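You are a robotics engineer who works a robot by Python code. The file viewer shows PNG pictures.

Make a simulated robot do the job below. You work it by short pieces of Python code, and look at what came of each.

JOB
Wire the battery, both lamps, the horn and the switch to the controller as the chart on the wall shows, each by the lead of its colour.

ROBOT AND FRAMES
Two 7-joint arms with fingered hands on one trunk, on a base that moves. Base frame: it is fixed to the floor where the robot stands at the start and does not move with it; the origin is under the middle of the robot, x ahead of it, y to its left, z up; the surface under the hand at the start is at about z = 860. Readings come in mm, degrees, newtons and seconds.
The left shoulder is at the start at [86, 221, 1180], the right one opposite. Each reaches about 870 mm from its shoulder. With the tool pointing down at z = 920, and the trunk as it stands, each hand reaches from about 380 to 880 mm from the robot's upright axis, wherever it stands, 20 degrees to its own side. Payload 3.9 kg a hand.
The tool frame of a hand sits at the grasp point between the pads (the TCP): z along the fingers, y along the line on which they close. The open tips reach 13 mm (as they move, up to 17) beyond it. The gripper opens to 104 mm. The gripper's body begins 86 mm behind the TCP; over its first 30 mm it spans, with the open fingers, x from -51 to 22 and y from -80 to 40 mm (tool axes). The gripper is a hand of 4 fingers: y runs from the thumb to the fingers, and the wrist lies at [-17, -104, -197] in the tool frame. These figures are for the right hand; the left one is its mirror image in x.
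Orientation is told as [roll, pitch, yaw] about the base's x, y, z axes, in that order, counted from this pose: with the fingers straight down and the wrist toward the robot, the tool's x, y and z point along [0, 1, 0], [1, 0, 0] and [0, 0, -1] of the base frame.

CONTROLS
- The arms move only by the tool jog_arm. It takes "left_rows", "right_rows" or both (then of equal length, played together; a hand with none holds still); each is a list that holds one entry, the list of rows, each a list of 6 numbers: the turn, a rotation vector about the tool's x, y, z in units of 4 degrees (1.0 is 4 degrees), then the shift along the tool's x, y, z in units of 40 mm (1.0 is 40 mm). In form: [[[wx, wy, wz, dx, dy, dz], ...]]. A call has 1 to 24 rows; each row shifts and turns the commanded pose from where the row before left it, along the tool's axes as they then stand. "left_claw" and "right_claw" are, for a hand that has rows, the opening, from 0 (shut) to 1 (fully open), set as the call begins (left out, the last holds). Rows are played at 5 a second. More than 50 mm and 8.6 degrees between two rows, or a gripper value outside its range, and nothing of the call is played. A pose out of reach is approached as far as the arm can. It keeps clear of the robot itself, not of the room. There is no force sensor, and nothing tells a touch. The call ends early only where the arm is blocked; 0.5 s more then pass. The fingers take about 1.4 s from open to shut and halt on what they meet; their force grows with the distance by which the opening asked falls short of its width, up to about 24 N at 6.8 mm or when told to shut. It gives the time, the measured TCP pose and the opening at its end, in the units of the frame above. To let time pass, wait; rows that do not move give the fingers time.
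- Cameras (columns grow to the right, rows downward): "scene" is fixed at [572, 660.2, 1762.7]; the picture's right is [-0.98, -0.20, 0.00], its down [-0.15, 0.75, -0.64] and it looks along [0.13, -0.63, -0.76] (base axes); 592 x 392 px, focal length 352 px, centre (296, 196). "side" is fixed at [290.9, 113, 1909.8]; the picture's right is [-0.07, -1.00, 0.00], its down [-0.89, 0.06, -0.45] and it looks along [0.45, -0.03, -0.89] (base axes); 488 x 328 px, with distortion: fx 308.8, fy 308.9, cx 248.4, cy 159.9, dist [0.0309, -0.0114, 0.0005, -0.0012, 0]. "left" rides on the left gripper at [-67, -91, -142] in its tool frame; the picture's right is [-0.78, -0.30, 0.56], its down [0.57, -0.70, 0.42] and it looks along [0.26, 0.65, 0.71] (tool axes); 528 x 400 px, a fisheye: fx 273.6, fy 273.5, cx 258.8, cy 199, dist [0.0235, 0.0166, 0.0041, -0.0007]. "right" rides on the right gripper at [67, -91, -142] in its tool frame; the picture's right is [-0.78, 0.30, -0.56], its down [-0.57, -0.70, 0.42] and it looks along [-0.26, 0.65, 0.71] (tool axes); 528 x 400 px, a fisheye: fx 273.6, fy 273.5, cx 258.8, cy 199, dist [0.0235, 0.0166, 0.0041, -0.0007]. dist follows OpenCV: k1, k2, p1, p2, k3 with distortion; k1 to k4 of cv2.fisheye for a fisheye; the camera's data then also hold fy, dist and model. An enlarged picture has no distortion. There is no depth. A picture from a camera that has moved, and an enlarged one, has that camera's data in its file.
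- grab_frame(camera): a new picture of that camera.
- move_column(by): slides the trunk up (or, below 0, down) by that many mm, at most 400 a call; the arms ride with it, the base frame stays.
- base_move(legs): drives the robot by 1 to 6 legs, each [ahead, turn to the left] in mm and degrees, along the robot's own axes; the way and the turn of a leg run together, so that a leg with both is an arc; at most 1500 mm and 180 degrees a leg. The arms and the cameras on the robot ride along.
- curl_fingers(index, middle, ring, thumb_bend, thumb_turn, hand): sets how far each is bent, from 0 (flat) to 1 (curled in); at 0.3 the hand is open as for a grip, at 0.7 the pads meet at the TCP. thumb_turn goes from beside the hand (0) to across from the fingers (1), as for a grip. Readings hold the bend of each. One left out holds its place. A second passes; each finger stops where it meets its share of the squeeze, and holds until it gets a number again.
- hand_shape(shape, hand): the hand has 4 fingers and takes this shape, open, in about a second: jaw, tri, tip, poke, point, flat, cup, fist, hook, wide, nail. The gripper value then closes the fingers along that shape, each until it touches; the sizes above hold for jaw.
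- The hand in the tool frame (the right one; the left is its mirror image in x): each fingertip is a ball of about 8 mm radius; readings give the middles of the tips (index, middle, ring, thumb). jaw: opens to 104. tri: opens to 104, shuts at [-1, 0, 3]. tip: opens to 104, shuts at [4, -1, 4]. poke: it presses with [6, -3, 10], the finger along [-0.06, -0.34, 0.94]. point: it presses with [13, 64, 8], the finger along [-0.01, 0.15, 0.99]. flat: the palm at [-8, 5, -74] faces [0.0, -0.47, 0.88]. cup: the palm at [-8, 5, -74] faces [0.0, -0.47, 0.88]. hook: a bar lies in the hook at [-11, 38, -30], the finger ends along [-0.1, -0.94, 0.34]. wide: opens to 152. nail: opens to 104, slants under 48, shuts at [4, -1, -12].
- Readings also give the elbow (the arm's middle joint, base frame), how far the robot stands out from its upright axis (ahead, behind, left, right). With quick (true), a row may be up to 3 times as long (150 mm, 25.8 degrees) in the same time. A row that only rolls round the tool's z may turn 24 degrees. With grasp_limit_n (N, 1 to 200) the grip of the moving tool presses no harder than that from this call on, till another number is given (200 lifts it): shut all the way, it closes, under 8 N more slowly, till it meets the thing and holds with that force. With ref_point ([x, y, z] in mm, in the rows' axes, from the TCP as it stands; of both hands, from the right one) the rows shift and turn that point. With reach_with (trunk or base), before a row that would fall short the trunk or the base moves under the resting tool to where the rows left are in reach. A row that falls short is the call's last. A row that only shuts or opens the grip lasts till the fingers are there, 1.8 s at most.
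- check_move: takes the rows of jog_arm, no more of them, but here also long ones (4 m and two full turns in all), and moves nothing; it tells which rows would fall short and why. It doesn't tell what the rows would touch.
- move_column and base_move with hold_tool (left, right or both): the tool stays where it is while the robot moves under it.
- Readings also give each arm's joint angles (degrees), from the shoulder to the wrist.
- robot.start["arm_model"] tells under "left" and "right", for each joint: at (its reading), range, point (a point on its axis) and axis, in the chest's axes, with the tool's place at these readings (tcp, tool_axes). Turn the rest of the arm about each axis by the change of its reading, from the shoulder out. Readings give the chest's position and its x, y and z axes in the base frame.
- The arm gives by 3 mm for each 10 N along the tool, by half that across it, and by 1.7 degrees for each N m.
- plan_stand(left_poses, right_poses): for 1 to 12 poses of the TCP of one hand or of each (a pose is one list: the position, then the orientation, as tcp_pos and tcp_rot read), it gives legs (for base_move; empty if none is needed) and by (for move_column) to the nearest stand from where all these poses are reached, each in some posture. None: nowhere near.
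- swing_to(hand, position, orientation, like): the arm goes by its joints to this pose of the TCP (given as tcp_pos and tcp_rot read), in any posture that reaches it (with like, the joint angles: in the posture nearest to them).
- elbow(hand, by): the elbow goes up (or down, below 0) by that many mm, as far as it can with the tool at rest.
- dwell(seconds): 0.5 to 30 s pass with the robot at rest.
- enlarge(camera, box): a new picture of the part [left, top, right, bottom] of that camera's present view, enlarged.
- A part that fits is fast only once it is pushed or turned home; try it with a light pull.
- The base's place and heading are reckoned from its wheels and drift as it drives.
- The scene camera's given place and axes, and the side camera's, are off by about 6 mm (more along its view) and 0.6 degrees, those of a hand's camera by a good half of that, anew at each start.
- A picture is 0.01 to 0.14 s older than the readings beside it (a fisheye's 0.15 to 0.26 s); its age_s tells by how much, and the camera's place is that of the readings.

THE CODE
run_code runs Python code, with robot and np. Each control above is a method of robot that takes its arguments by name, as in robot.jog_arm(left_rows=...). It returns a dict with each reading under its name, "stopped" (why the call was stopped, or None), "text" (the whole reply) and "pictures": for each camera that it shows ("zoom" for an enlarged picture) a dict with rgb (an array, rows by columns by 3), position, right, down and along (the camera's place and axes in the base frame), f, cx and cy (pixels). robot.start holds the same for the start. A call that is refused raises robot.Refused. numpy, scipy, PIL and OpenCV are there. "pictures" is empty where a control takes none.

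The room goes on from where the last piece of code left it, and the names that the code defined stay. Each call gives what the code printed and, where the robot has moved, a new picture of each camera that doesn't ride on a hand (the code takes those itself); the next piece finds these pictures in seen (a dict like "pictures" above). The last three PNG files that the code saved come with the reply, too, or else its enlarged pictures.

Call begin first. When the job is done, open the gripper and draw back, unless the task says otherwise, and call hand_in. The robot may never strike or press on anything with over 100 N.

Request:
begin()

```text
The code runs in /workdir/runs/start0.
time_s: 0.0
left_tcp_pos: [519.1, 313.6, 1245.8]
left_tcp_rot: [0.0, -0.1, 0.2]
left_finger_gap: 103.8
left_shape: jaw
left_bend: [0.3, 0.3, 0.3, 0.3, 0.98]
left_fingertips: [[-12.5, 58.8, 3.3], [11.4, 59.8, 4.7], [35.4, 60.4, -0.4], [-0.7, -60.2, 0.9]]
left_joint angles: [51.9, 74.2, -2.6, 116.1, 77.7, -108.0, 40.7]
left_elbow: [229.4, 476.5, 1182.3]
right_tcp_pos: [597.4, -129.4, 1281.7]
right_tcp_rot: [0.1, -0.1, 0.0]
right_finger_gap: 103.5
right_shape: jaw
right_bend: [0.3, 0.3, 0.3, 0.3, 0.98]
right_fingertips: [[11.1, 59.1, 3.4], [-9.7, 60.3, 3.8], [-35.1, 59.2, -1.1], [0.1, -59.7, 1.3]]
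right_joint angles: [95.3, 58.4, -43.9, 77.7, -106.7, 99.5, -144.2]
right_elbow: [322.4, -372.1, 1284.2]
trunk travel left (down, up): [-625.0, 315.0]
robot x, y, heading: [0.6, 0.4, 0.1]
stands out: [675.0, 235.0, 553.0, 448.0]
chest position: [0.5, 0.3, 1172.0]
chest axes: [[1.0, 0.0, -0.0002], [0.0, 1.0, -0.0001], [0.0002, 0.0001, 1.0]]
at 0 s; pictures: scene, side
```

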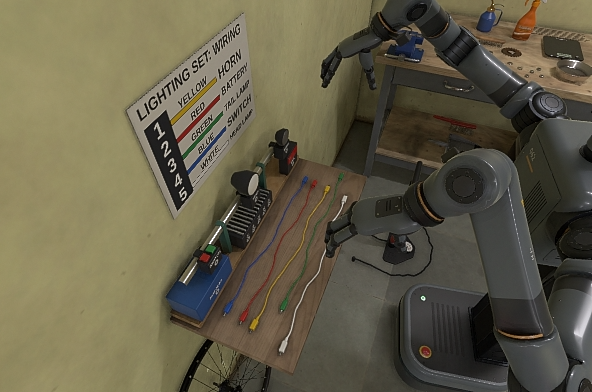

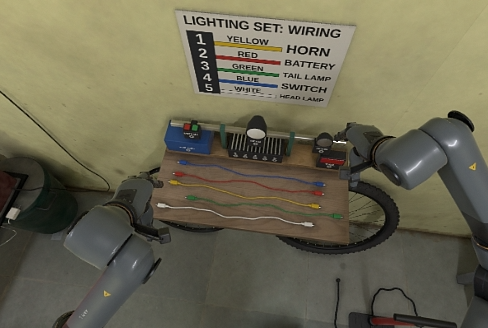

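```python
import numpy as np, cv2
from PIL import Image
print(robot.start.keys())
print(robot.start['arm_model'])
def save(p,name):
    Image.fromarray(p['rgb'].astype('uint8')).save(name)
r=robot.enlarge(camera='side',box=[150,100,360,260]); p=r['pictures']['zoom']; save(p,'a.png'); print({k:v for k,v in p.items() if k!='rgb'},p['rgb'].shape)
r=robot.enlarge(camera='side',box=[165,0,365,120]); p=r['pictures']['zoom']; save(p,'b.png')
r=robot.enlarge(camera='scene',box=[150,110,380,380]); p=r['pictures']['zoom']; save(p,'c.png')
print(r['text'])
```

```text
dict_keys(['stopped', 'text', 'time_s', 'left_tcp_pos', 'left_tcp_rot', 'left_finger_gap', 'left_shape', 'left_bend', 'left_fingertips', 'left_joint angles', 'left_elbow', 'right_tcp_pos', 'right_tcp_rot', 'right_finger_gap', 'right_shape', 'right_bend', 'right_fingertips', 'right_joint angles', 'right_elbow', 'trunk travel left (down, up)', 'robot x, y, heading', 'stands out', 'chest position', 'chest axes', 'pictures', 'arm_model'])
{'left': {'at': [51.94, 74.18, -2.64, 116.14, 77.74, -107.95, 40.74], 'range': [[-66.0, 170.0], [-23.0, 147.0], [-147.0, 147.0], [2.0, 144.0], [-164.0, 164.0], [-115.0, 115.0], [-172.0, 172.0]], 'point': [[69.8, 153.5, 0.1], [85.9, 220.7, 7.6], [123.1, 298.8, 1.3], [229.2, 473.6, 8.0], [291.8, 426.7, 89.7], [414.5, 329.6, 271.4], [447.6, 329.6, 227.5]], 'axis': [[0.0001, -0.9553, -0.2956], [0.6164, -0.2327, 0.7523], [-0.4289, -0.9004, 0.0729], [0.6313, -0.3565, -0.6888], [-0.3911, 0.6206, -0.6796], [-0.5203, -0.7582, -0.3929], [-0.6016, -0.0011, 0.7988]], 'slides': [False, False, False, False, False, False, False], 'tcp': [518.9, 313.0, 74.8], 'tool_axes': [[-0.0013, 1.0, 0.0003], [1.0, 0.0013, -0.0002], [-0.0002, 0.0003, -1.0]]}, 'right': {'at': [95.33, 58.35, -43.93, 77.66, -106.72, 99.54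, -144.21], 'range': [[-66.0, 170.0], [-23.0, 147.0], [-147.0, 147.0], [2.0, 144.0], [-164.0, 164.0], [-115.0, 115.0], [-172.0, 172.0]], 'point': [[69.8, -153.6, 0.1], [90.2, -216.5, 21.5], [155.2, -269.2, 44.2], [318.5, -370.8, 114.1], [396.6, -330.2, 185.1], [492.8, -146.6, 305.7], [525.8, -146.6, 261.8]], 'axis': [[-0.0001, -0.9554, 0.2955], [0.0931, -0.2942, -0.9512], [0.7495, -0.6081, 0.2614], [-0.5366, -0.3269, 0.778], [0.5389, 0.5767, 0.614], [-0.4675, 0.8111, -0.3515], [0.6017, 0.0007, -0.7988]], 'slides': [False, False, False, False, False, False, False], 'tcp': [597.1, -129.7, 109.2], 'tool_axes': [[-0.0005, 1.0, 0.0004], [1.0, 0.0005, -0.0002], [-0.0002, 0.0004, -1.0]]}}
{'position': array([ 290.9,  113. , 1909.8]), 'right': array([-0.0667, -0.9978,  0.    ]), 'down': array([-0.8893,  0.0595, -0.4534]), 'along': array([ 0.4524, -0.0302, -0.8913]), 'f': 633.8, 'cx': 230.3, 'cy': 122.8, 'age_s': 0.096} (327, 488, 3)
1.45 times; it has an f, cx and cy of its own
at 0 s; pictures: a.png, b.png, c.png
```

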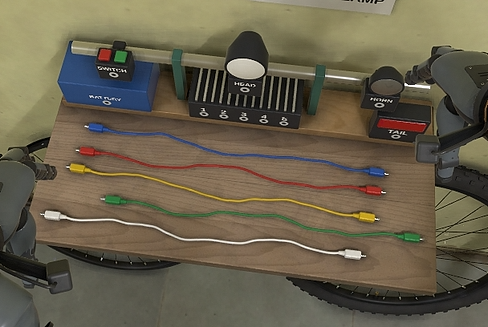

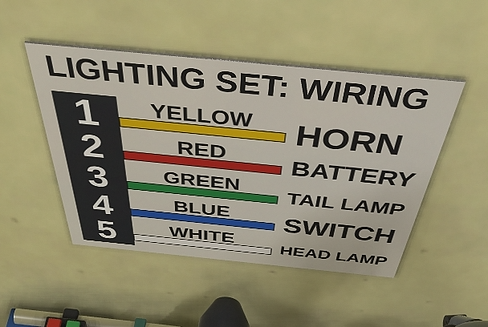

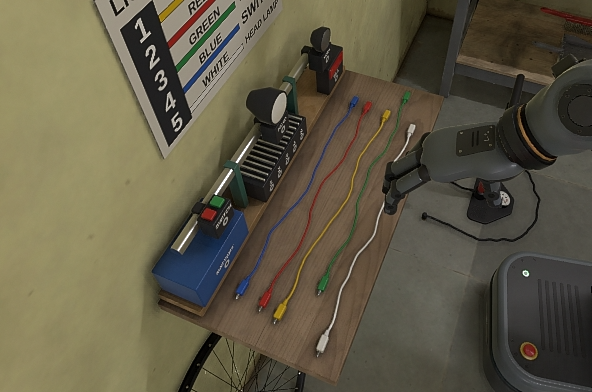

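```python
def zoom(cam,box,name=None):
    r=robot.enlarge(camera=cam,box=box); p=r['pictures']['zoom']
    if name: save(p,name)
    return p
Z={}
Z['s1']=zoom('side',[160,112,240,166],'a.png')
Z['s2']=zoom('side',[220,112,300,166],'b.png')
Z['s3']=zoom('side',[280,125,360,179],'c.png')
for k in Z: print(k,{a:v for a,v in Z[k].items() if a!='rgb'})
```

```text
s1 {'position': array([ 290.9,  113. , 1909.8]), 'right': array([-0.0667, -0.9978,  0.    ]), 'down': array([-0.8893,  0.0595, -0.4534]), 'along': array([ 0.4524, -0.0302, -0.8913]), 'f': 1874.4, 'cx': 536.5, 'cy': 290.5, 'age_s': 0.096}
s2 {'position': array([ 290.9,  113. , 1909.8]), 'right': array([-0.0667, -0.9978,  0.    ]), 'down': array([-0.8893,  0.0595, -0.4534]), 'along': array([ 0.4524, -0.0302, -0.8913]), 'f': 1874.4, 'cx': 173.5, 'cy': 290.5, 'age_s': 0.096}
s3 {'position': array([ 290.9,  113. , 1909.8]), 'right': array([-0.0667, -0.9978,  0.    ]), 'down': array([-0.8893,  0.0595, -0.4534]), 'along': array([ 0.4524, -0.0302, -0.8913]), 'f': 1874.4, 'cx': -189.8, 'cy': 211.4, 'age_s': 0.096}
at 0 s; pictures: a.png, b.png, c.png
```

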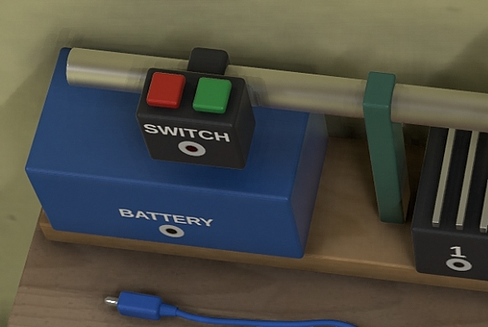

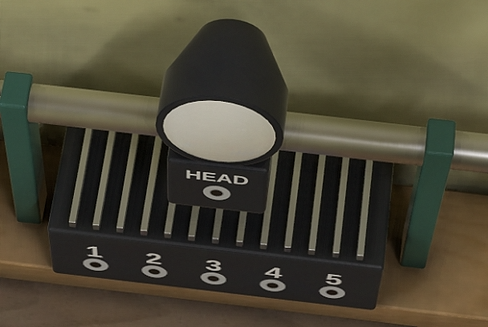

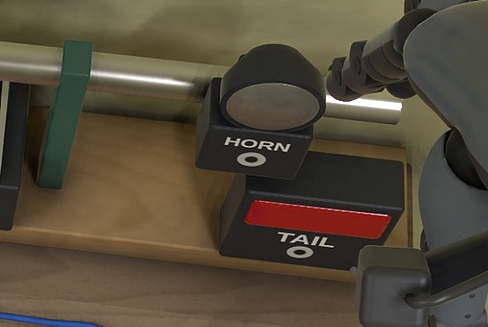

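```python
Z['c1']=zoom('scene',[160,235,280,325],'a.png')
Z['c2']=zoom('scene',[205,165,305,255],'b.png')
Z['c3']=zoom('scene',[250,120,360,205],'c.png')
for k in ['c1','c2','c3']: print(k,{a:v for a,v in Z[k].items() if a!='rgb'})
```

```text
c1 {'position': array([ 572. ,  660.2, 1762.7]), 'right': array([-0.9805, -0.1964,  0.    ]), 'down': array([-0.1502,  0.7497, -0.6445]), 'along': array([ 0.1266, -0.6319, -0.7646]), 'f': 1531.6, 'cx': 627.0, 'cy': -169.9, 'age_s': 0.094}
c2 {'position': array([ 572. ,  660.2, 1762.7]), 'right': array([-0.9805, -0.1964,  0.    ]), 'down': array([-0.1502,  0.7497, -0.6445]), 'along': array([ 0.1266, -0.6319, -0.7646]), 'f': 1531.6, 'cx': 474.6, 'cy': 135.0, 'age_s': 0.094}
c3 {'position': array([ 572. ,  660.2, 1762.7]), 'right': array([-0.9805, -0.1964,  0.    ]), 'down': array([-0.1502,  0.7497, -0.6445]), 'along': array([ 0.1266, -0.6319, -0.7646]), 'f': 1621.7, 'cx': 254.5, 'cy': 350.5, 'age_s': 0.094}
at 0 s; pictures: a.png, b.png, c.png
```

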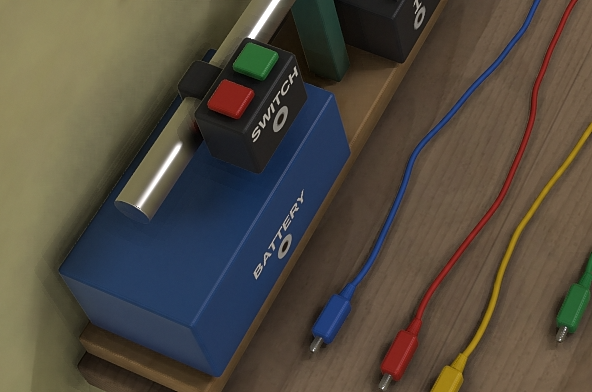

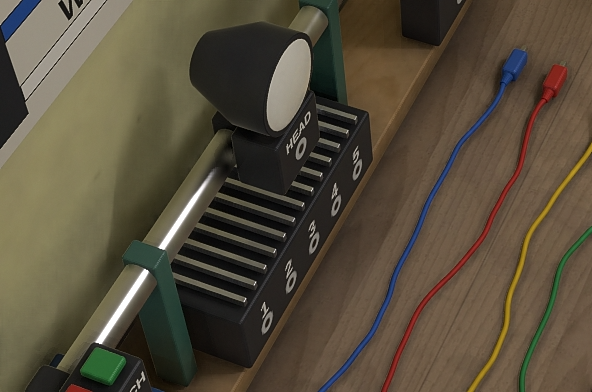

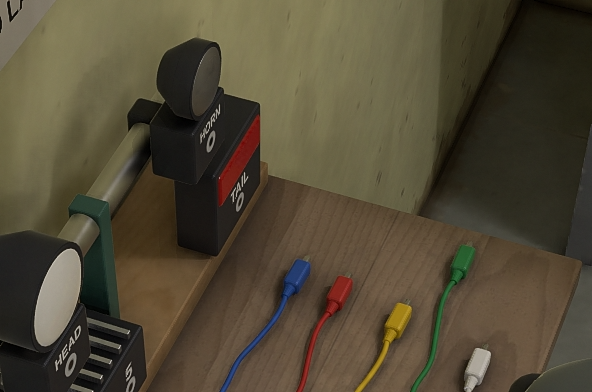

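```python
def grab(cam,name=None):
    r=robot.grab_frame(camera=cam); p=r['pictures'][cam]
    if name: save(p,name)
    return p
L0=grab('left','a.png'); R0=grab('right','b.png')
print({a:v for a,v in L0.items() if a!='rgb'})
print({a:v for a,v in R0.items() if a!='rgb'})
print({a:v for a,v in robot.start['pictures']['side'].items() if a!='rgb'})
```

```text
{'position': array([ 428.7,  245.5, 1389.1]), 'right': array([-0.2965, -0.7755, -0.5574]), 'down': array([-0.7016,  0.5728, -0.4238]), 'along': array([ 0.6479,  0.2654, -0.7139]), 'f': 273.6, 'cx': 258.8, 'cy': 199.0, 'fy': 273.5, 'dist': array([ 0.0235,  0.0166,  0.0041, -0.0007]), 'model': 'fisheye', 'age_s': 0.232}
{'position': array([ 506.1,  -62.5, 1423. ]), 'right': array([ 0.2969, -0.7752,  0.5575]), 'down': array([-0.7011, -0.5733, -0.4239]), 'along': array([ 0.6483, -0.2651, -0.7138]), 'f': 273.6, 'cx': 258.8, 'cy': 199.0, 'fy': 273.5, 'dist': array([ 0.0235,  0.0166,  0.0041, -0.0007]), 'model': 'fisheye', 'age_s': 0.196}
{'position': array([ 290.9,  113. , 1909.8]), 'right': array([-0.0667, -0.9978,  0.    ]), 'down': array([-0.8893,  0.0595, -0.4534]), 'along': array([ 0.4524, -0.0302, -0.8913]), 'f': 308.8, 'cx': 248.4, 'cy': 159.9, 'fy': 308.9, 'dist': array([ 0.0309, -0.0114,  0.0005, -0.0012,  0.    ]), 'model': 'radial', 'age_s': 0.096}
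at 0 s; pictures: a.png, b.png
```

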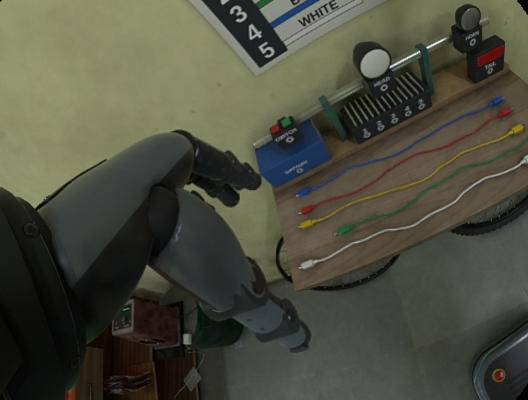

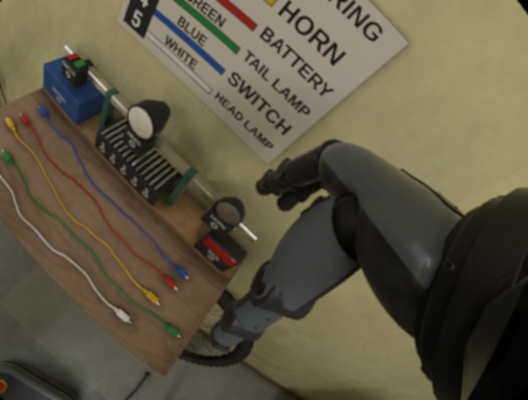

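```python
def ray(p,u,v):
    f=p['f']; fy=p.get('fy',f)
    if p.get('model')=='fisheye':
        K=np.array([[f,0,p['cx']],[0,fy,p['cy']],[0,0,1.]])
        x,y=cv2.fisheye.undistortPoints(np.array([[[u,v]]],float),K,np.array(p['dist'],float))[0,0]
    elif p.get('model')=='radial':
        K=np.array([[f,0,p['cx']],[0,fy,p['cy']],[0,0,1.]])
        x,y=cv2.undistortPoints(np.array([[[u,v]]],float),K,np.array(p['dist'],float))[0,0]
    else:
        x=(u-p['cx'])/f; y=(v-p['cy'])/f
    d=x*np.array(p['right'])+y*np.array(p['down'])+np.array(p['along'])
    return np.array(p['position'],float), d/np.linalg.norm(d)
def proj(p,X):
    d=np.array(X,float)-p['position']; c=np.array([d@p['right'],d@p['down'],d@p['along']])
    f=p['f']; fy=p.get('fy',f)
    K=np.array([[f,0,p['cx']],[0,fy,p['cy']],[0,0,1.]])
    if p.get('model')=='fisheye':
        return cv2.fisheye.projectPoints(c.reshape(1,1,3),np.zeros(3),np.zeros(3),K,np.array(p['dist'],float))[0][0,0]
    if p.get('model')=='radial':
        return cv2.projectPoints(c.reshape(1,1,3),np.zeros(3),np.zeros(3),K,np.array(p['dist'],float))[0][0,0]
    return np.array([f*c[0]/c[2]+p['cx'],f*c[1]/c[2]+p['cy']])
def tri(obs):
    A=np.zeros((3,3));b=np.zeros(3);rs=[]
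    for p,u,v in obs:
        o,d=ray(p,u,v); M=np.eye(3)-np.outer(d,d); A+=M;b+=M@o; rs.append((o,M))
    X=np.linalg.solve(A,b)
    return X,[round(float(np.linalg.norm(M@(X-o))),1) for o,M in rs]
def onplane(p,u,v,ax,val):
    o,d=ray(p,u,v); t=(val-o[ax])/d[ax]; return o+t*d
np.set_printoptions(precision=1,suppress=True)
S0={'bat':[(Z['s1'],171,231),(Z['c1'],285,246)],
'sw':[(Z['s1'],192,149),(Z['c1'],280,119)],
'1':[(Z['s2'],95,264),(Z['c2'],267,323)],
'2':[(Z['s2'],154,271),(Z['c2'],291,282)],
'3':[(Z['s2'],213,278),(Z['c2'],314,243)],
'4':[(Z['s2'],272,285),(Z['c2'],336,206)],
'5':[(Z['s2'],332,292),(Z['c2'],357,170)],
'head':[(Z['s2'],216,193),(Z['c2'],301,149)],
'horn':[(Z['s3'],251,160),(Z['c3'],211,141)],
'tail':[(Z['s3'],299,252),(Z['c3'],240,202)],
'bluetip':[(Z['s1'],105,300),(Z['c1'],313,351)]}
for k,o in S0.items(): print(k,*tri(o))
Z['s4']=zoom('side',[150,150,230,215],'a.png')
Z['s5']=zoom('side',[280,172,360,232],'b.png')
Z['c4']=zoom('scene',[210,285,320,365],'c.png')
```

```text
bat [858.1 302.4 893.7] [4.4, 4.4]
sw [853.  272.4 996.6] [4.0, 4.0]
1 [825.5 126.8 890. ] [4.3, 4.3]
2 [818.7  90.8 889.3] [4.1, 4.1]
3 [812.   55.  888.6] [4.0, 4.0]
4 [805.3  19.3 887.4] [4.0, 4.0]
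5 [798.9 -17.  886. ] [3.9, 3.9]
head [812.   55.2 992.8] [3.9, 3.9]
horn [ 770.9 -165.   988.1] [3.3, 3.3]
tail [ 761.5 -215.2  881.6] [3.6, 3.6]
bluetip [830.2 349.  860. ] [4.7, 4.7]
at 0 s; pictures: a.png, b.png, c.png
```

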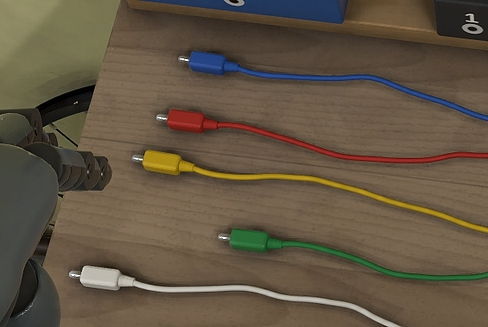

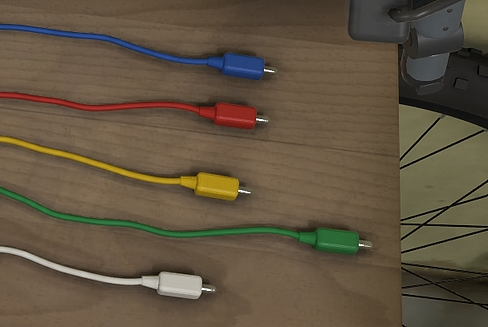

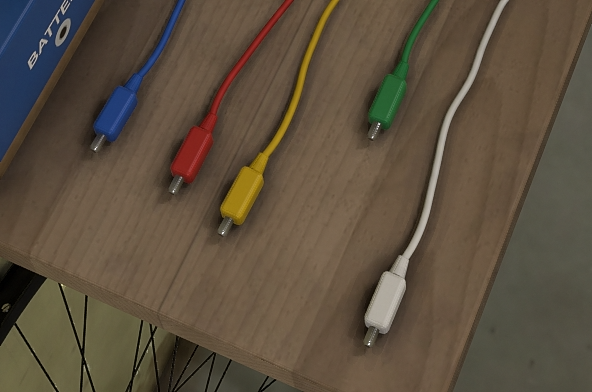

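```python
import time
ZR=[[[0,0,0,0,0,0]]]
for sh in ['tri','nail','tip']:
    r=robot.hand_shape(shape=sh,hand='right')
    print(sh,r['right_fingertips'],r['right_bend'],r['right_finger_gap'])
    for c in [0.35,0.16]:
        r=robot.jog_arm(right_rows=ZR,right_claw=c)
        print('  ',c,r['right_fingertips'],r['right_bend'],r['right_finger_gap'])
    if sh=='nail': grab('right','a.png')
print(r['text'])
grab('right','b.png'); zoom('scene',[300,0,420,100],'c.png')
```

```text
tri [[11.1, 59.1, 3.4], [-9.7, 60.3, 3.8], [-30.8, -6.6, -51.1], [0.1, -59.7, 1.3]] [0.3, 0.3, 0.93, 0.3, 0.98] 103.7
   0.35 [[8.5, 26.2, 3.9], [-11.0, 26.0, 4.1], [-29.8, -6.6, -53.9], [-0.1, -27.4, 3.4]] [0.56, 0.56, 0.95, 0.56, 1.0] 36.8
   0.16 [[8.3, 12.9, 2.4], [-10.8, 13.4, 2.3], [-29.4, -7.2, -55.1], [0.8, -10.1, 0.9]] [0.68, 0.67, 0.96, 0.63, 1.0] 14.3
nail [[12.4, 57.1, 3.2], [-10.7, -4.1, -42.6], [-29.9, -7.1, -53.8], [0.1, -59.2, 1.4]] [0.33, 0.91, 0.95, 0.34, 0.98] 97.9
   0.35 [[9.4, 23.8, -12.0], [-10.4, -2.6, -46.2], [-29.9, -7.1, -53.8], [0.9, -27.2, -13.1]] [0.69, 0.93, 0.95, 0.46, 1.0] 35.9
   0.16 [[8.9, 12.0, -11.7], [-10.4, -2.6, -46.2], [-29.9, -7.1, -53.8], [1.7, -17.4, -13.2]] [0.74, 0.93, 0.95, 0.5, 1.0] 15.8
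tip [[12.2, 56.4, 3.2], [-10.4, -2.6, -46.2], [-29.9, -7.1, -53.8], [-0.1, -58.1, 2.7]] [0.32, 0.93, 0.95, 0.36, 0.98] 91.9
   0.35 [[9.6, 25.0, 4.5], [-11.1, -3.3, -45.3], [-29.9, -7.1, -53.8], [0.1, -26.6, 2.8]] [0.57, 0.93, 0.95, 0.57, 1.0] 35.4
   0.16 [[8.1, 13.5, 4.7], [-11.7, -3.2, -45.7], [-29.9, -7.1, -53.8], [0.1, -16.6, 3.2]] [0.65, 0.93, 0.95, 0.64, 1.0] 15.7
time_s: 12.5
left_tcp_pos: [519.1, 313.6, 1245.8]
left_tcp_rot: [0.0, -0.1, 0.2]
left_finger_gap: 103.8
left_shape: jaw
left_bend: [0.3, 0.3, 0.3, 0.3, 0.98]
left_fingertips: [[-12.5, 58.8, 3.3], [11.4, 59.8, 4.7], [35.4, 60.4, -0.4], [-0.7, -60.2, 0.9]]
left_joint angles: [51.9, 74.2, -2.6, 116.1, 77.7, -108.0, 40.7]
left_elbow: [229.4, 476.5, 1182.3]
right_tcp_pos: [597.3, -129.4, 1281.7]
right_tcp_rot: [0.1, -0.1, 0.0]
right_finger_gap: 15.7
right_shape: tip
right_bend: [0.65, 0.93, 0.95, 0.64, 1.0]
right_fingertips: [[8.1, 13.5, 4.7], [-11.7, -3.2, -45.7], [-29.9, -7.1, -53.8], [0.1, -16.6, 3.2]]
right_joint angles: [95.3, 58.3, -43.9, 77.7, -106.7, 99.5, -144.2]
right_elbow: [322.4, -372.1, 1284.2]
right joints allow a turn about the tool's z of: [90.0, -20.0]
trunk travel left (down, up): [-625.0, 315.0]
robot x, y, heading: [0.6, 0.4, 0.1]
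stands out: [640.0, 235.0, 553.0, 448.0]
chest position: [0.5, 0.3, 1172.0]
chest axes: [[1.0, 0.0, -0.0002], [0.0, 1.0, -0.0001], [0.0002, 0.0001, 1.0]]
at 13 s; pictures: scene, side, a.png, b.png, c.png
```

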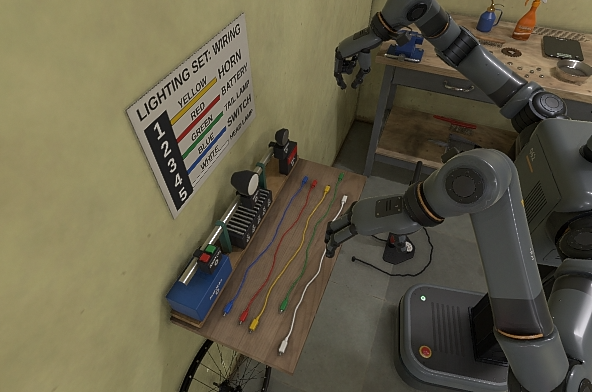

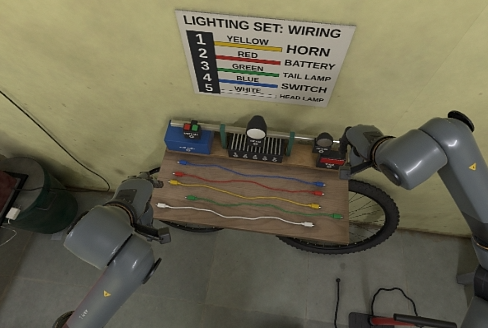

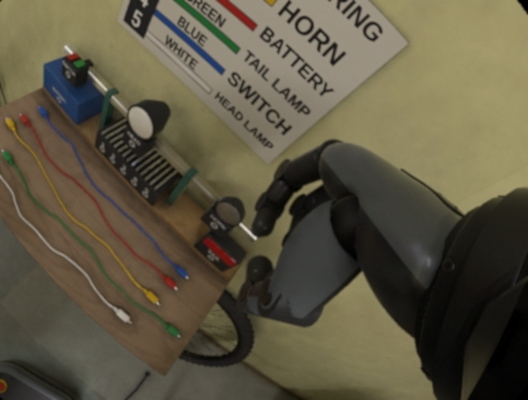

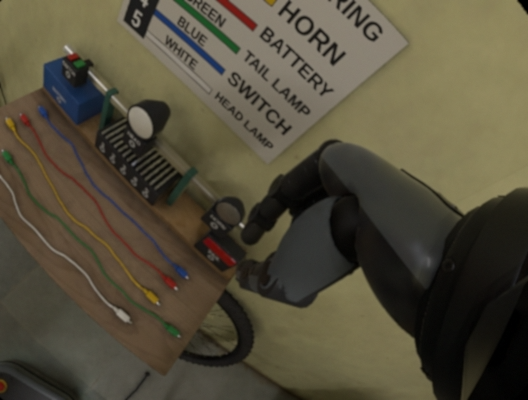

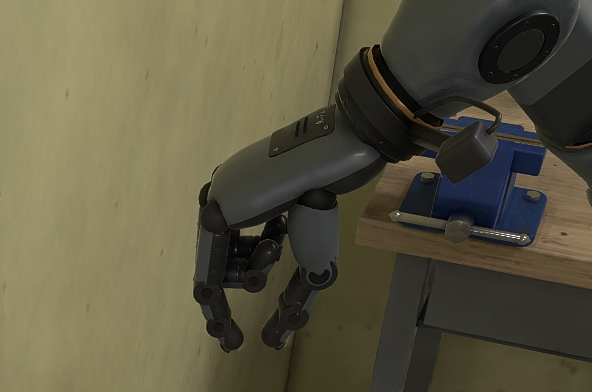

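```python
from scipy.spatial.transform import Rotation as Ro
from scipy.optimize import least_squares
R0m=np.array([[0,1,0],[1,0,0],[0,0,-1.]]).T
def rpy2R(a): return Ro.from_euler('xyz',a,degrees=True).as_matrix()@R0m
def R2rpy(R): return Ro.from_matrix(R@R0m.T).as_euler('xyz',degrees=True)
def rot(ax,deg):
    ax=np.array(ax,float); return Ro.from_rotvec(ax/np.linalg.norm(ax)*np.radians(deg)).as_matrix()
ST={'r':r}
def upd(r):
    if 'left_tcp_pos' in r: ST['r']=r
    if r.get('stopped'): print('STOPPED:',r['stopped'])
    return r
def pose(h,r=None):
    r=r or ST['r']; return np.array(r[h+'_tcp_pos'],float), rpy2R(r[h+'_tcp_rot'])
def mkrows(p0,Ra,p1,Rb,step=30,astep=6):
    rv=Ro.from_matrix(Ra.T@Rb).as_rotvec()
    n=int(max(1,np.ceil(np.linalg.norm(p1-p0)/step),np.ceil(np.degrees(np.linalg.norm(rv))/astep)))
    rows=[];R=Ra.copy()
    for i in range(n):
        d=R.T@((p1-p0)/n)
        rows.append([float(x) for x in list(np.degrees(rv)/n/4)+list(d/40)])
        R=R@Ro.from_rotvec(rv/n).as_matrix()
    return rows
AM=robot.start['arm_model']
def fk(h,q,full=False):
    m=AM[h]; R=np.eye(3); t=np.zeros(3); pts=[]
    for i in range(7):
        a=np.array(m['axis'][i]); a=a/np.linalg.norm(a); c=np.array(m['point'][i])
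        pts.append(R@c+t)
        Ri=Ro.from_rotvec(a*np.radians(q[i]-m['at'][i])).as_matrix()
        t=R@(c-Ri@c)+t; R=R@Ri
    p=R@np.array(m['tcp'])+t; Rt=R@np.array(m['tool_axes']).T
    return (p,Rt,np.array(pts)) if full else (p,Rt)
print(fk('right',r['right_joint angles']))
zoom('side',[140,160,420,328],'a.png'); zoom('scene',[160,250,480,392],'b.png')
p=zoom('left',[330,60,440,150],'c.png'); print({a:v for a,v in p.items() if a!='rgb'},p['rgb'].shape)
```

```text
(array([ 597., -129.,  109.]), array([[-0.,  1., -0.],
       [ 1.,  0.,  0.],
       [ 0., -0., -1.]]))
{'position': array([ 428.7,  245.5, 1389.1]), 'right': array([-0.3, -0.8, -0.6]), 'down': array([-0.7,  0.6, -0.4]), 'along': array([ 0.6,  0.3, -0.7]), 'f': 920.3, 'cx': -247.4, 'cy': 646.1, 'age_s': 0.243} (528, 528, 3)
at 13 s; pictures: a.png, b.png, c.png
```

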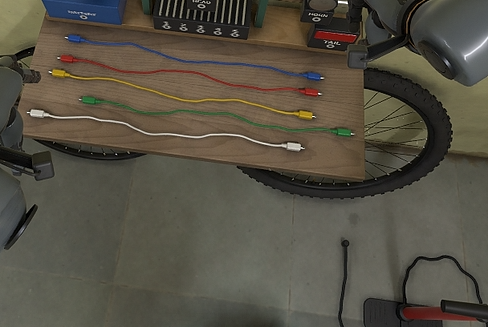

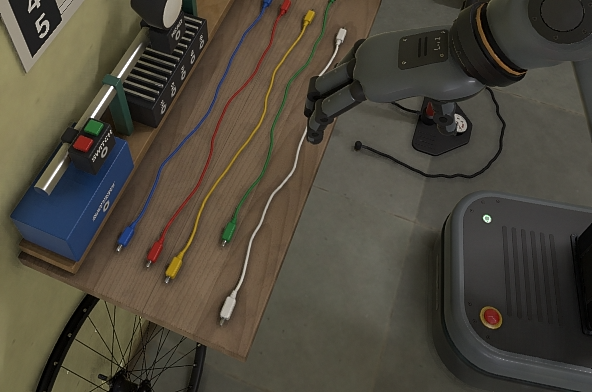

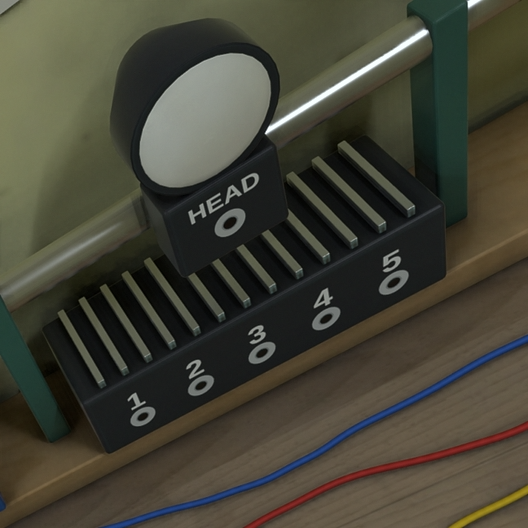

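```python
np.set_printoptions(precision=2,suppress=True)
sc=robot.start['pictures']['scene']; sd=robot.start['pictures']['side']
for n,(u,v) in dict(hosetip=(353,259),hose1=(390,274),hose2=(412,275),hose3=(432,250),foot1=(384,258),foot2=(398,265),foot3=(415,253),foot4=(392,235)).items(): print(n,onplane(sc,u,v,2,5))
for n,(u,v) in dict(hosetip=(338,280),foot=(350,315)).items(): print('side',n,onplane(sd,u,v,2,5))
for z in (200,280):
  for n,(u,v) in dict(b1=(412,287),b2=(400,310),b3=(402,350),b4=(420,375),b5=(470,291)).items(): print(z,n,onplane(sc,u,v,2,z))
for n,(u,v) in dict(FL=(294,372),FR=(367,177),BL=(168,320)).items(): print(n,onplane(sc,u,v,2,855))
print('FR',tri([(sc,367,177),(sd,349,245)]))
for n,a,b in [('blue',(179,59),(93,150)),('red',(157,117),(171,193)),('yel',(133,157),(221,234)),('green',(220,237),(371,139)),('white',(69,274),(367,348))]:
    print(n,tri([(Z['s4'],*a),(Z['c4'],*b)]))
for n,a in [('blue',(276,70)),('red',(268,120)),('yel',(250,191)),('green',(372,244)),('white',(215,290))]:
    print(n,onplane(Z['s5'],*a,2,860))
print('wheel',tri([(sc,207,340),(sd,165,218)]))
```

```text
hosetip [ 453.63 -397.13    5.  ]
hose1 [ 244.98 -343.18    5.  ]
hose2 [ 126.23 -360.79    5.  ]
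hose3 [  10.79 -546.21    5.  ]
foot1 [ 281.22 -438.26    5.  ]
foot2 [ 202.5  -408.43    5.  ]
foot3 [ 107.63 -506.43    5.  ]
foot4 [ 240.31 -606.15    5.  ]
side hosetip [ 451.02 -414.29    5.  ]
side foot [ 271.02 -443.57    5.  ]
200 b1 [ 176.44 -183.16  200.  ]
200 b2 [231.52 -57.16 200.  ]
200 b3 [221.53 118.73 200.  ]
200 b4 [149.17 203.29 200.  ]
200 b5 [ -92.56 -216.3   200.  ]
280 b1 [ 196.69 -139.98  280.  ]
280 b2 [248.95 -20.43 280.  ]
280 b3 [239.47 146.45 280.  ]
280 b4 [170.82 226.68 280.  ]
280 b5 [ -58.54 -171.43  280.  ]
FL [619.58 446.88 855.  ]
FR [ 493.29 -225.49  855.  ]
BL [966.03 389.33 855.  ]
FR (array([ 490.29, -245.39,  833.7 ]), [1.3, 1.3])
blue (array([830.87, 349.02, 858.25]), [3.9, 3.9])
red (array([782.95, 363.29, 859.65]), [4.1, 4.1])
yel (array([751.04, 379.04, 861.39]), [4.2, 4.2])
green (array([686.23, 314.5 , 859.24]), [3.7, 3.7])
white (array([664.16, 419.02, 863.13]), [3.8, 3.8])
blue [ 702.83 -198.27  860.  ]
red [ 667.96 -186.6   860.  ]
yel [ 620.4 -166.3  860. ]
green [ 580.35 -237.83  860.  ]
white [ 557.56 -133.09  860.  ]
wheel (array([756.37, 407.8 , 782.04]), [109.4, 109.4])
at 13 s; pictures: none, as the robot has not moved
```

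```python
r=upd(robot.jog_arm(right_rows=[ZR[0]*3],right_claw=0.27)); print(r['right_fingertips'],r['right_finger_gap'])
p=zoom('scene',[315,10,415,100],'a.png')
P,R=pose('right')
def tool_on(p,u,v,h,xv):
    P,R=pose(h); o,d=ray(p,u,v); o=R.T@(o-P); d=R.T@d; t=(xv-o[0])/d[0]; return o+t*d
im=p['rgb'].copy().astype('uint8')
for y in range(-120,81,20):
    a=proj(p,P+R@np.array([10,y,20])); b=proj(p,P+R@np.array([10,y,-200])); cv2.line(im,tuple(int(x) for x in a),tuple(int(x) for x in b),(255,0,0) if y else (255,255,0),1)
for z in range(-200,21,20):
    a=proj(p,P+R@np.array([10,-120,z])); b=proj(p,P+R@np.array([10,80,z])); cv2.line(im,tuple(int(x) for x in a),tuple(int(x) for x in b),(0,120,255) if z else (255,255,0),1)
for f in r['right_fingertips']:
    a=proj(p,P+R@np.array(f)); cv2.circle(im,tuple(int(x) for x in a),3,(0,255,0),-1)
Image.fromarray(im).resize((1184,784)).save('b.png')
```

```text
[[9.6, 20.9, 3.7], [-11.7, -3.2, -45.7], [-29.9, -7.1, -53.8], [0.3, -22.9, 3.1]] 26.7
at 14 s; pictures: scene, side, a.png, b.png
```

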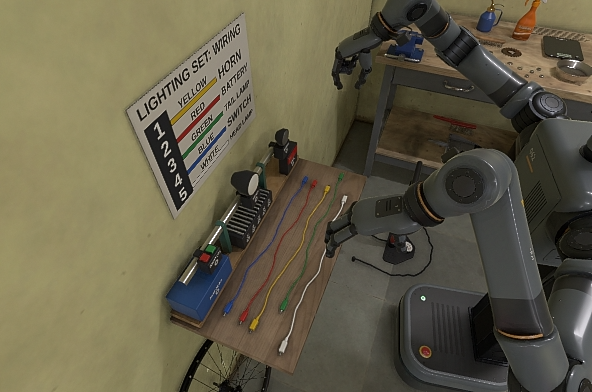

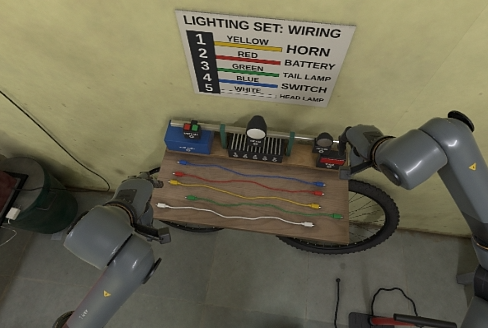

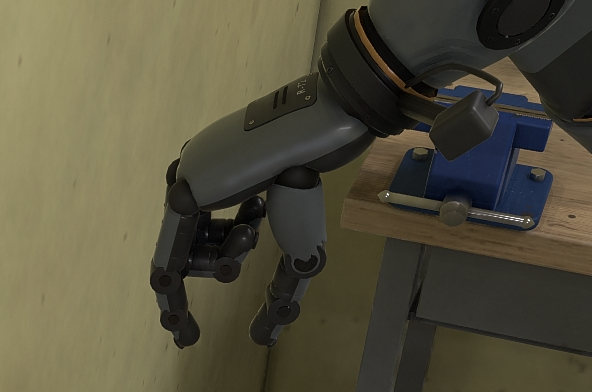

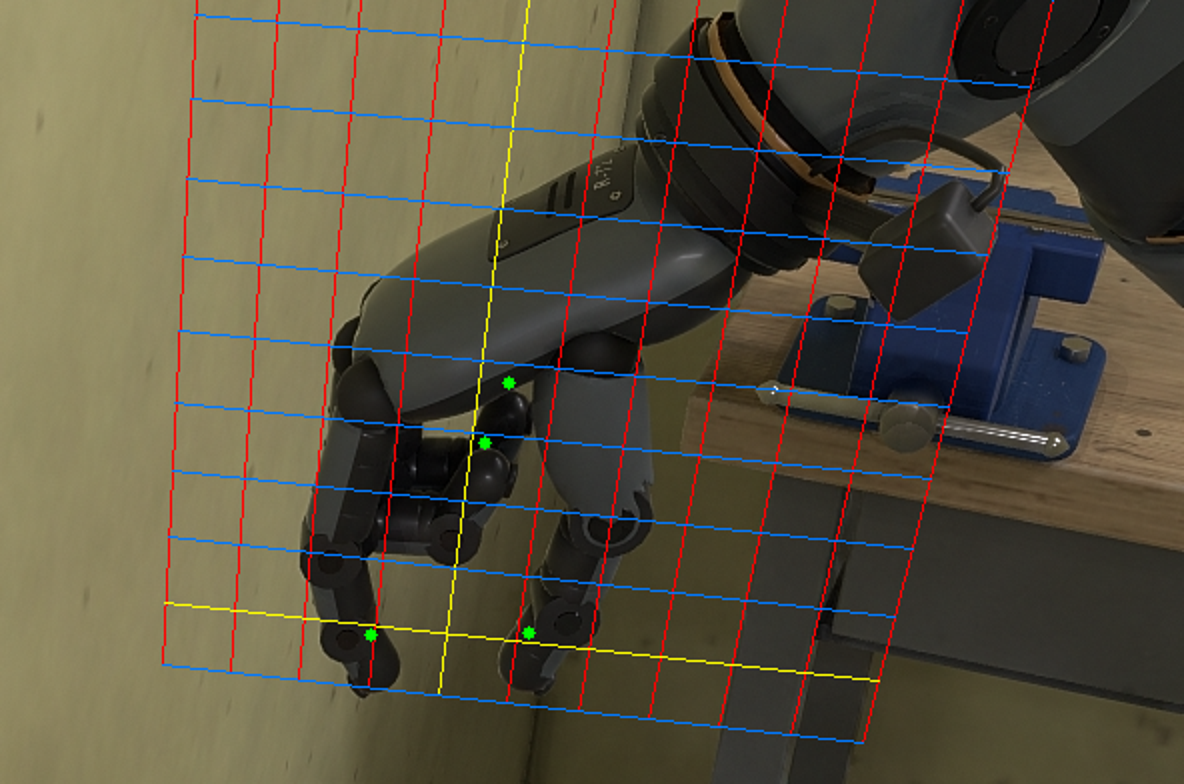

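```python
def rv2R(v):
    th=np.linalg.norm(v)
    if th<1e-12: return np.eye(3)
    k=v/th; K=np.array([[0,-k[2],k[1]],[k[2],0,-k[0]],[-k[1],k[0],0]]); return np.eye(3)+np.sin(th)*K+(1-np.cos(th))*K@K
AX={h:np.array(AM[h]['axis'])/np.linalg.norm(AM[h]['axis'],axis=1)[:,None] for h in AM}
PT={h:np.array(AM[h]['point']) for h in AM}; AT={h:np.array(AM[h]['at']) for h in AM}; RG={h:np.array(AM[h]['range']) for h in AM}
TA={h:Ro.from_matrix(np.array(AM[h]['tool_axes']).T).as_matrix() for h in AM}
def fkj(h,q):
    R=np.eye(3); t=np.zeros(3); pts=[];axs=[]
    for i in range(7):
        a=AX[h][i]; c=PT[h][i]; pts.append(R@c+t); axs.append(R@a)
        Ri=rv2R(a*np.radians(q[i]-AT[h][i])); t=R@(c-Ri@c)+t; R=R@Ri
    p=R@np.array(AM[h]['tcp'])+t; pts=np.array(pts); axs=np.array(axs)
    J=np.vstack([np.cross(axs,p-pts).T/300,axs.T])
    return p,R@TA[h],J,pts
def ik(h,p,R,q0,it=80):
    q=np.array(q0,float); lo,hi=RG[h].T; mid=(lo+hi)/2; half=(hi-lo)/2
    for k in range(it):
        pc,Rc,J,pts=fkj(h,q)
        e=np.r_[(p-pc)/300,Ro.from_matrix(R@Rc.T).as_rotvec()]
        Jp=J.T@np.linalg.inv(J@J.T+1e-3*np.eye(6))
        x=(q-mid)/half; g=-x**7/half*60
        dq=Jp@e
        if k<it-8: dq=dq+(np.eye(7)-np.linalg.pinv(J)@J)@np.clip(g,-.3,.3)*0.5
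        m=np.abs(dq).max()
        if m>0.35: dq*=0.35/m
        q=np.clip(q+np.degrees(dq),lo,hi)
    pc,Rc,J,pts=fkj(h,q)
    err=np.linalg.norm(p-pc)+300*np.linalg.norm(Ro.from_matrix(R@Rc.T).as_rotvec())
    return q,err,np.minimum(q-lo,hi-q).min(),pts
zz=np.array([0,0,1.])
FX={'o':np.array([812,55,890.]),'n':rot(zz,-10.5)@[1,0,0],'l':rot(zz,-10.5)@[0,1,0]}
def W(n,l,z): return np.array([FX['o'][0],FX['o'][1],0])+n*FX['n']+l*FX['l']+z*zz
def Gframe(h,th,skew=15):
    s=1 if h=='right' else -1
    gy=np.array([s*np.sin(np.radians(skew)),np.cos(np.radians(skew)),0]); gx=np.array([s*np.cos(np.radians(skew)),-np.sin(np.radians(skew)),0])
    t=np.radians(th); a=np.cos(t)*gx+np.sin(t)*zz; up=np.sin(t)*gx-np.cos(t)*zz
    return np.column_stack([a,np.cross(up,a),up])   # plug frame (axis,left,up) in tool axes
def PF(a): 
    a=np.array(a,float); a=a/np.linalg.norm(a); l=np.cross(zz,a); l/=np.linalg.norm(l); return np.column_stack([a,l,np.cross(a,l)])
PC={'right':np.array([4,-1,4.]),'left':np.array([-4,-1,4.])}
def grasp_pose(h,c,a,th=35):
    R=PF(a)@Gframe(h,th).T; return c-R@PC[h],R
SO={'bat':(251.5,892),'sw':(221,995),'1':(73,890),'2':(36.5,890),'3':(0,890),'4':(-36.5,890),'5':(-73,890),'head':(0,995),'horn':(-224,995),'tail':(-275,890)}
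def tochest(p,R,st):
    Rb=rot(zz,st[2]); return Rb.T@(p-np.array([st[0],st[1],st[3]])),Rb.T@R
seed={'left':[AT['left'],[60,60,0,60,0,-30,0]],'right':[[52,74,-3,116,78,-108,41],[60,60,0,60,0,-30,0]]}
tasks=[('right','pk',grasp_pose('right',W(-85,275,868),FX['l'])),('right','pkw',grasp_pose('right',W(-212,305,868),FX['l']))]+[('right',k,grasp_pose('right',W(-15,*SO[k]),FX['n'])) for k in ['bat','sw','1','3']]
tasks+=[('left','pk',grasp_pose('left',W(-61,-245,868),-FX['l'])),('left','pkg',grasp_pose('left',W(-174,-305,868),-FX['l']))]+[('left',k,grasp_pose('left',W(-15,*SO[k]),FX['n'])) for k in ['2','4','horn','tail']]
t0=time.time()
for st in [(200,170,-10.5,1172),(260,160,-10.5,1250),(260,160,10,1172)]:
    print(st)
    for h,k,(p,R) in tasks:
        best=None
        for s in seed[h]:
            q,e,m,pts=ik(h,*tochest(p,R,st),s)
            sco=m-e
            if best is None or sco>best[0]: best=(sco,q,e,m,pts)
        print('  ',h,k,best[1].round(),round(best[2],1),round(best[3],1),'elbow z',round(best[4][3][2]+st[3]))
print(time.time()-t0)
```

```text
(200, 170, -10.5, 1172)
   right pk [ 59.   4. -74.  80.  20. -66. 119.] 0.0 26.6 elbow z 1024
   right pkw [ 52.  -2. -80.  92.   9. -80. 129.] 0.0 21.2 elbow z 991
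   right bat [  99.  -23. -109.   22.   89.  -98.  172.] 169.4 0.0 elbow z 1153
   right sw [ 110.  -22. -100.   26.   90. -103.  172.] 88.2 0.0 elbow z 1198
   right 1 [  48.  -23.  -34.   51.  -26. -112.  160.] 0.0 0.0 elbow z 1004
   right 3 [  36.  -19.  -29.   67.  -38. -111.  148.] 0.0 3.9 elbow z 963
   left pk [ 57.   7. -70.  81.  20. -65. 115.] 0.0 29.8 elbow z 1019
   left pkg [ 56.  -1. -79.  87.  14. -75. 127.] 0.0 21.8 elbow z 1009
   left 2 [  33.  -14.  -31.   74.  -36. -112.  146.] 0.0 2.8 elbow z 949
   left 4 [  43.  -19.  -35.   60.  -28. -113.  156.] 0.0 1.6 elbow z 983
   left horn [ 110.  -20.  -99.   26.   90. -104.  172.] 101.0 0.0 elbow z 1205
   left tail [ 100.  -21. -108.   22.   89.  -98.  172.] 203.7 0.0 elbow z 1161
(260, 160, -10.5, 1250)
   right pk [ 44.   1. -77.  80.   4. -65. 121.] 0.0 23.5 elbow z 1042
   right pkw [ 32.  -6. -85.  87.  -9. -77. 126.] 0.0 17.3 elbow z 1007
   right bat [  95.  -21. -111.   38.   90.  -94.  172.] 223.3 0.0 elbow z 1220
   right sw [  84.  -23.  -63.   26.   34. -111.  172.] 152.1 0.0 elbow z 1199
   right 1 [  30.  -23.  -41.   57.  -35. -109.  164.] 15.7 0.0 elbow z 1032
   right 3 [  18.  -20.  -36.   72.  -47. -105.  152.] 0.0 3.0 elbow z 1003
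   left pk [ 43.   4. -74.  82.   5. -63. 117.] 0.0 26.8 elbow z 1040
   left pkg [ 39.  -5. -84.  83.  -3. -73. 128.] 0.0 17.5 elbow z 1026
   left 2 [  16.  -16.  -36.   78.  -45. -106.  150.] 0.0 7.4 elbow z 992
   left 4 [  23.  -23.  -37.   64.  -44. -107.  158.] 6.0 0.0 elbow z 1018
   left horn [  96.  -23.  -85.    3.   64. -102.  172.] 309.9 0.0 elbow z 1231
   left tail [  92.  -23. -111.   29.   89.  -97.  172.] 248.7 0.0 elbow z 1207
(260, 160, 10, 1172)
   right pk [ 23.   9. -51. 105.  -9. -84. 106.] 0.0 31.4 elbow z 913
   right pkw [ 15.  -1. -64. 107. -24. -91. 112.] 0.0 22.0 elbow z 896
   right bat [  57.  -23.  -19.   38.  -29. -115.  172.] 62.0 0.0 elbow z 1034
   right sw [  56.  -23.   -8.   56.  -52. -115.  156.] 149.9 0.0 elbow z 1030
   right 1 [  18.  -23.  -19.   86.  -60. -115.  145.] 4.2 0.0 elbow z 930
   right 3 [  11.  -16.  -20.   99.  -58. -115.  138.] 2.0 0.0 elbow z 906
   left pk [ 76. -11. -89.  75.  33. -56. 126.] 0.0 11.9 elbow z 1084
   left pkg [ 67. -20. -91.  81.  21. -70. 132.] 0.0 2.8 elbow z 1045
   left 2 [  37.  -23.  -53.   67.  -26. -112.  152.] 5.1 0.0 elbow z 969
   left 4 [  55.  -23.  -64.   56.    2. -114.  169.] 54.6 0.0 elbow z 1018
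   left horn [ 170.  -23.  -66.    2.   92. -106.  135.] 610.0 0.0 elbow z 1343
   left tail [170. -23. -50.   2.  94. -94. 126.] 792.3 0.0 elbow z 1348
4.2631995677948
at 14 s; pictures: none, as the robot has not moved
```

```python
def ins_pose(h,c,a,th=37,roll=40):
    s=1 if h=='right' else -1
    R=rot(a,s*roll)@PF(a)@Gframe(h,th).T; return c-R@PC[h],R
def bestik(h,p,R,st):
    best=None
    for s in seed[h]:
        q,e,m,pts=ik(h,*tochest(p,R,st),s)
        if best is None or m-e>best[0]: best=(m-e,q,e,m,pts)
    return best
seed={'left':[[52,74,-3,116,78,-108,41],[57,7,-70,81,20,-65,115]],'right':[[52,74,-3,116,78,-108,41],[57,7,-70,81,20,-65,115]]}
for st in [(225,179,-10.5,1172),(225,179,-10.5,1300),(260,172,-10.5,1250)]:
  for roll in (30,45,60):
    print(st,roll)
    for h,ks in (('right',['bat','sw','1','3']),('left',['2','4','horn','tail'])):
      for k in ks:
        b=bestik(h,*ins_pose(h,W(-15,*SO[k]),FX['n'],roll=roll),st)
        print('  ',h,k,b[1].round(),round(b[2],1),round(b[3],1),'elbow z',round(b[4][3][2]+st[3]))
```

```text
(225, 179, -10.5, 1172) 30
   right bat [ 57. -23. -34.  46.  -5. -96. 172.] 140.6 0.0 elbow z 1034
   right sw [  61.  -23.  -30.   60.   -4. -111.  172.] 73.5 0.0 elbow z 1049
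   right 1 [  29.  -16.  -33.   86.  -17. -106.  161.] 0.0 7.3 elbow z 940
   right 3 [  23.  -11.  -29.   97.  -17. -107.  153.] 0.0 7.6 elbow z 921
   left 2 [  23.  -10.  -28.   98.  -17. -107.  152.] 0.0 7.6 elbow z 919
   left 4 [  29.  -14.  -33.   88.  -15. -107.  162.] 0.0 8.2 elbow z 937
   left horn [  69.  -23.  -28.   51.   -0. -107.  172.] 115.5 0.0 elbow z 1077
   left tail [ 82. -23. -50.  22.  29. -85. 172.] 190.9 0.0 elbow z 1121
(225, 179, -10.5, 1172) 45
   right bat [ 44. -23. -32.  61.  -8. -90. 172.] 112.7 0.0 elbow z 990
   right sw [  50.  -23.  -28.   73.   -4. -105.  172.] 68.4 0.0 elbow z 1011
   right 1 [  24.  -11.  -31.   96.   -5. -101.  164.] 0.0 7.7 elbow z 924
   right 3 [  19.   -8.  -25.  104.   -4. -103.  156.] 0.0 12.4 elbow z 910
   left 2 [  19.   -7.  -24.  105.   -4. -103.  155.] 0.0 12.2 elbow z 910
   left 4 [  24.  -11.  -31.   97.   -5. -101.  164.] 0.0 8.5 elbow z 923
   left horn [  56.  -23.  -27.   66.   -3. -102.  172.] 110.5 0.0 elbow z 1029
   left tail [ 55. -23. -30.  46.  -3. -86. 172.] 192.6 0.0 elbow z 1028
(225, 179, -10.5, 1172) 60
   right bat [ 33. -23. -31.  72.  -4. -82. 172.] 80.9 0.0 elbow z 961
   right sw [ 40. -23. -27.  84.  -1. -97. 172.] 61.6 0.0 elbow z 981
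   right 1 [ 19. -10. -27. 103.   5. -93. 164.] 0.0 7.7 elbow z 911
   right 3 [ 15.  -5. -20. 110.  10. -96. 157.] 0.0 14.5 elbow z 901
   left 2 [ 15.  -5. -20. 110.  10. -97. 157.] 0.0 15.1 elbow z 901
   left 4 [ 18.  -9. -27. 103.   6. -93. 164.] 0.0 8.3 elbow z 910
   left horn [ 44. -23. -26.  77.  -1. -95. 172.] 102.8 0.0 elbow z 993
   left tail [ 42. -23. -30.  60.  -4. -78. 172.] 164.3 0.0 elbow z 984
(225, 179, -10.5, 1300) 30
   right bat [ 60. -23. -46.  23.   7. -75. 172.] 191.8 0.0 elbow z 1166
   right sw [ 48. -23. -35.  52. -10. -96. 172.] 100.8 0.0 elbow z 1131
   right 1 [ 22. -13. -37.  74. -17. -88. 168.] 0.0 4.5 elbow z 1049
   right 3 [ 15.  -8. -31.  84. -18. -88. 158.] 0.0 13.9 elbow z 1031
   left 2 [ 14.  -8. -31.  85. -18. -88. 157.] 0.0 14.8 elbow z 1030
   left 4 [ 21. -12. -37.  75. -17. -88. 167.] 0.0 5.4 elbow z 1047
   left horn [ 56. -23. -35.  42.  -5. -93. 172.] 152.7 0.0 elbow z 1158
   left tail [  82.  -23. -112.   22.   86.  -66.  172.] 234.5 0.0 elbow z 1219
(225, 179, -10.5, 1300) 45
   right bat [ 39. -23. -31.  44. -12. -71. 172.] 148.0 0.0 elbow z 1104
   right sw [ 36. -23. -33.  66. -10. -89. 172.] 66.7 0.0 elbow z 1098
   right 1 [ 16. -11. -33.  83.  -8. -81. 164.] 0.0 7.7 elbow z 1035
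   right 3 [ 11.  -7. -27.  92.  -6. -82. 156.] 0.0 16.4 elbow z 1024
   left 2 [ 10.  -6. -26.  92.  -6. -83. 155.] 0.0 16.8 elbow z 1023
   left 4 [ 15. -10. -32.  84.  -8. -81. 163.] 0.0 8.6 elbow z 1034
   left horn [ 42. -23. -32.  58.  -9. -87. 172.] 119.5 0.0 elbow z 1114
   left tail [ 60. -23. -44.  21.  11. -63. 172.] 227.4 0.0 elbow z 1169
(225, 179, -10.5, 1300) 60
   right bat [ 28. -23. -31.  55.  -7. -62. 172.] 81.1 0.0 elbow z 1078
   right sw [ 27. -23. -32.  76.  -5. -80. 172.] 29.4 0.0 elbow z 1076
   right 1 [ 11.  -9. -28.  89.   4. -73. 160.] 0.0 11.7 elbow z 1026
   right 3 [  7.  -4. -22.  96.   9. -76. 152.] 0.0 18.5 elbow z 1018
   left 2 [  7.  -4. -21.  97.   9. -77. 152.] 0.0 18.9 elbow z 1018
   left 4 [ 11.  -8. -28.  90.   4. -74. 160.] 0.0 12.5 elbow z 1025
   left horn [ 32. -23. -32.  69.  -5. -78. 172.] 81.3 0.0 elbow z 1085
   left tail [ 39. -23. -28.  40.  -7. -57. 172.] 192.0 0.0 elbow z 1105
(260, 172, -10.5, 1250) 30
   right bat [ 43. -23. -40.  47. -13. -91. 172.] 179.9 0.0 elbow z 1065
   right sw [  44.  -23.  -38.   65.  -11. -107.  172.] 99.7 0.0 elbow z 1069
   right 1 [ 17. -14. -40.  87. -20. -98. 165.] 0.0 7.2 elbow z 991
   right 3 [ 10.  -9. -34.  97. -21. -98. 156.] 0.0 13.5 elbow z 976
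   left 2 [ 10.  -9. -33.  98. -21. -98. 155.] 0.0 13.9 elbow z 975
   left 4 [ 16. -13. -39.  88. -20. -98. 164.] 0.0 8.0 elbow z 989
   left horn [  51.  -23.  -37.   57.   -8. -105.  172.] 149.7 0.0 elbow z 1089
   left tail [ 61. -23. -43.  29.   4. -86. 172.] 257.8 0.0 elbow z 1121
(260, 172, -10.5, 1250) 45
   right bat [ 30. -23. -38.  61. -15. -83. 172.] 133.6 0.0 elbow z 1031
   right sw [ 33. -23. -37.  77. -11. -99. 172.] 77.2 0.0 elbow z 1040
   right 1 [ 11. -11. -36.  96. -11. -90. 164.] 0.0 8.1 elbow z 979
   right 3 [  6.  -7. -30. 104.  -9. -92. 155.] 0.0 15.9 elbow z 969
   left 2 [  6.  -7. -29. 105.  -8. -92. 154.] 0.0 16.3 elbow z 969
   left 4 [ 11. -11. -36.  97. -11. -91. 163.] 0.0 9.0 elbow z 978
   left horn [ 38. -23. -36.  70. -10. -97. 172.] 126.1 0.0 elbow z 1052
   left tail [ 41. -23. -36.  47. -11. -80. 172.] 226.4 0.0 elbow z 1059
(260, 172, -10.5, 1250) 60
   right bat [ 20. -23. -37.  71. -10. -73. 172.] 81.5 0.0 elbow z 1012
   right sw [ 24. -23. -36.  87.  -7. -90. 172.] 51.9 0.0 elbow z 1019
   right 1 [  6.  -9. -32. 102.   1. -82. 162.] 0.0 10.3 elbow z 971
   right 3 [  3.  -5. -25. 109.   6. -85. 154.] 0.0 17.8 elbow z 965
   left 2 [  2.  -5. -24. 110.   7. -86. 153.] 0.0 18.5 elbow z 964
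   left 4 [  6.  -9. -31. 103.   1. -83. 161.] 0.0 11.1 elbow z 970
   left horn [ 28. -23. -36.  81.  -7. -88. 172.] 99.1 0.0 elbow z 1026
   left tail [ 28. -23. -36.  59. -10. -69. 172.] 178.3 0.0 elbow z 1027
at 14 s; pictures: none, as the robot has not moved
```

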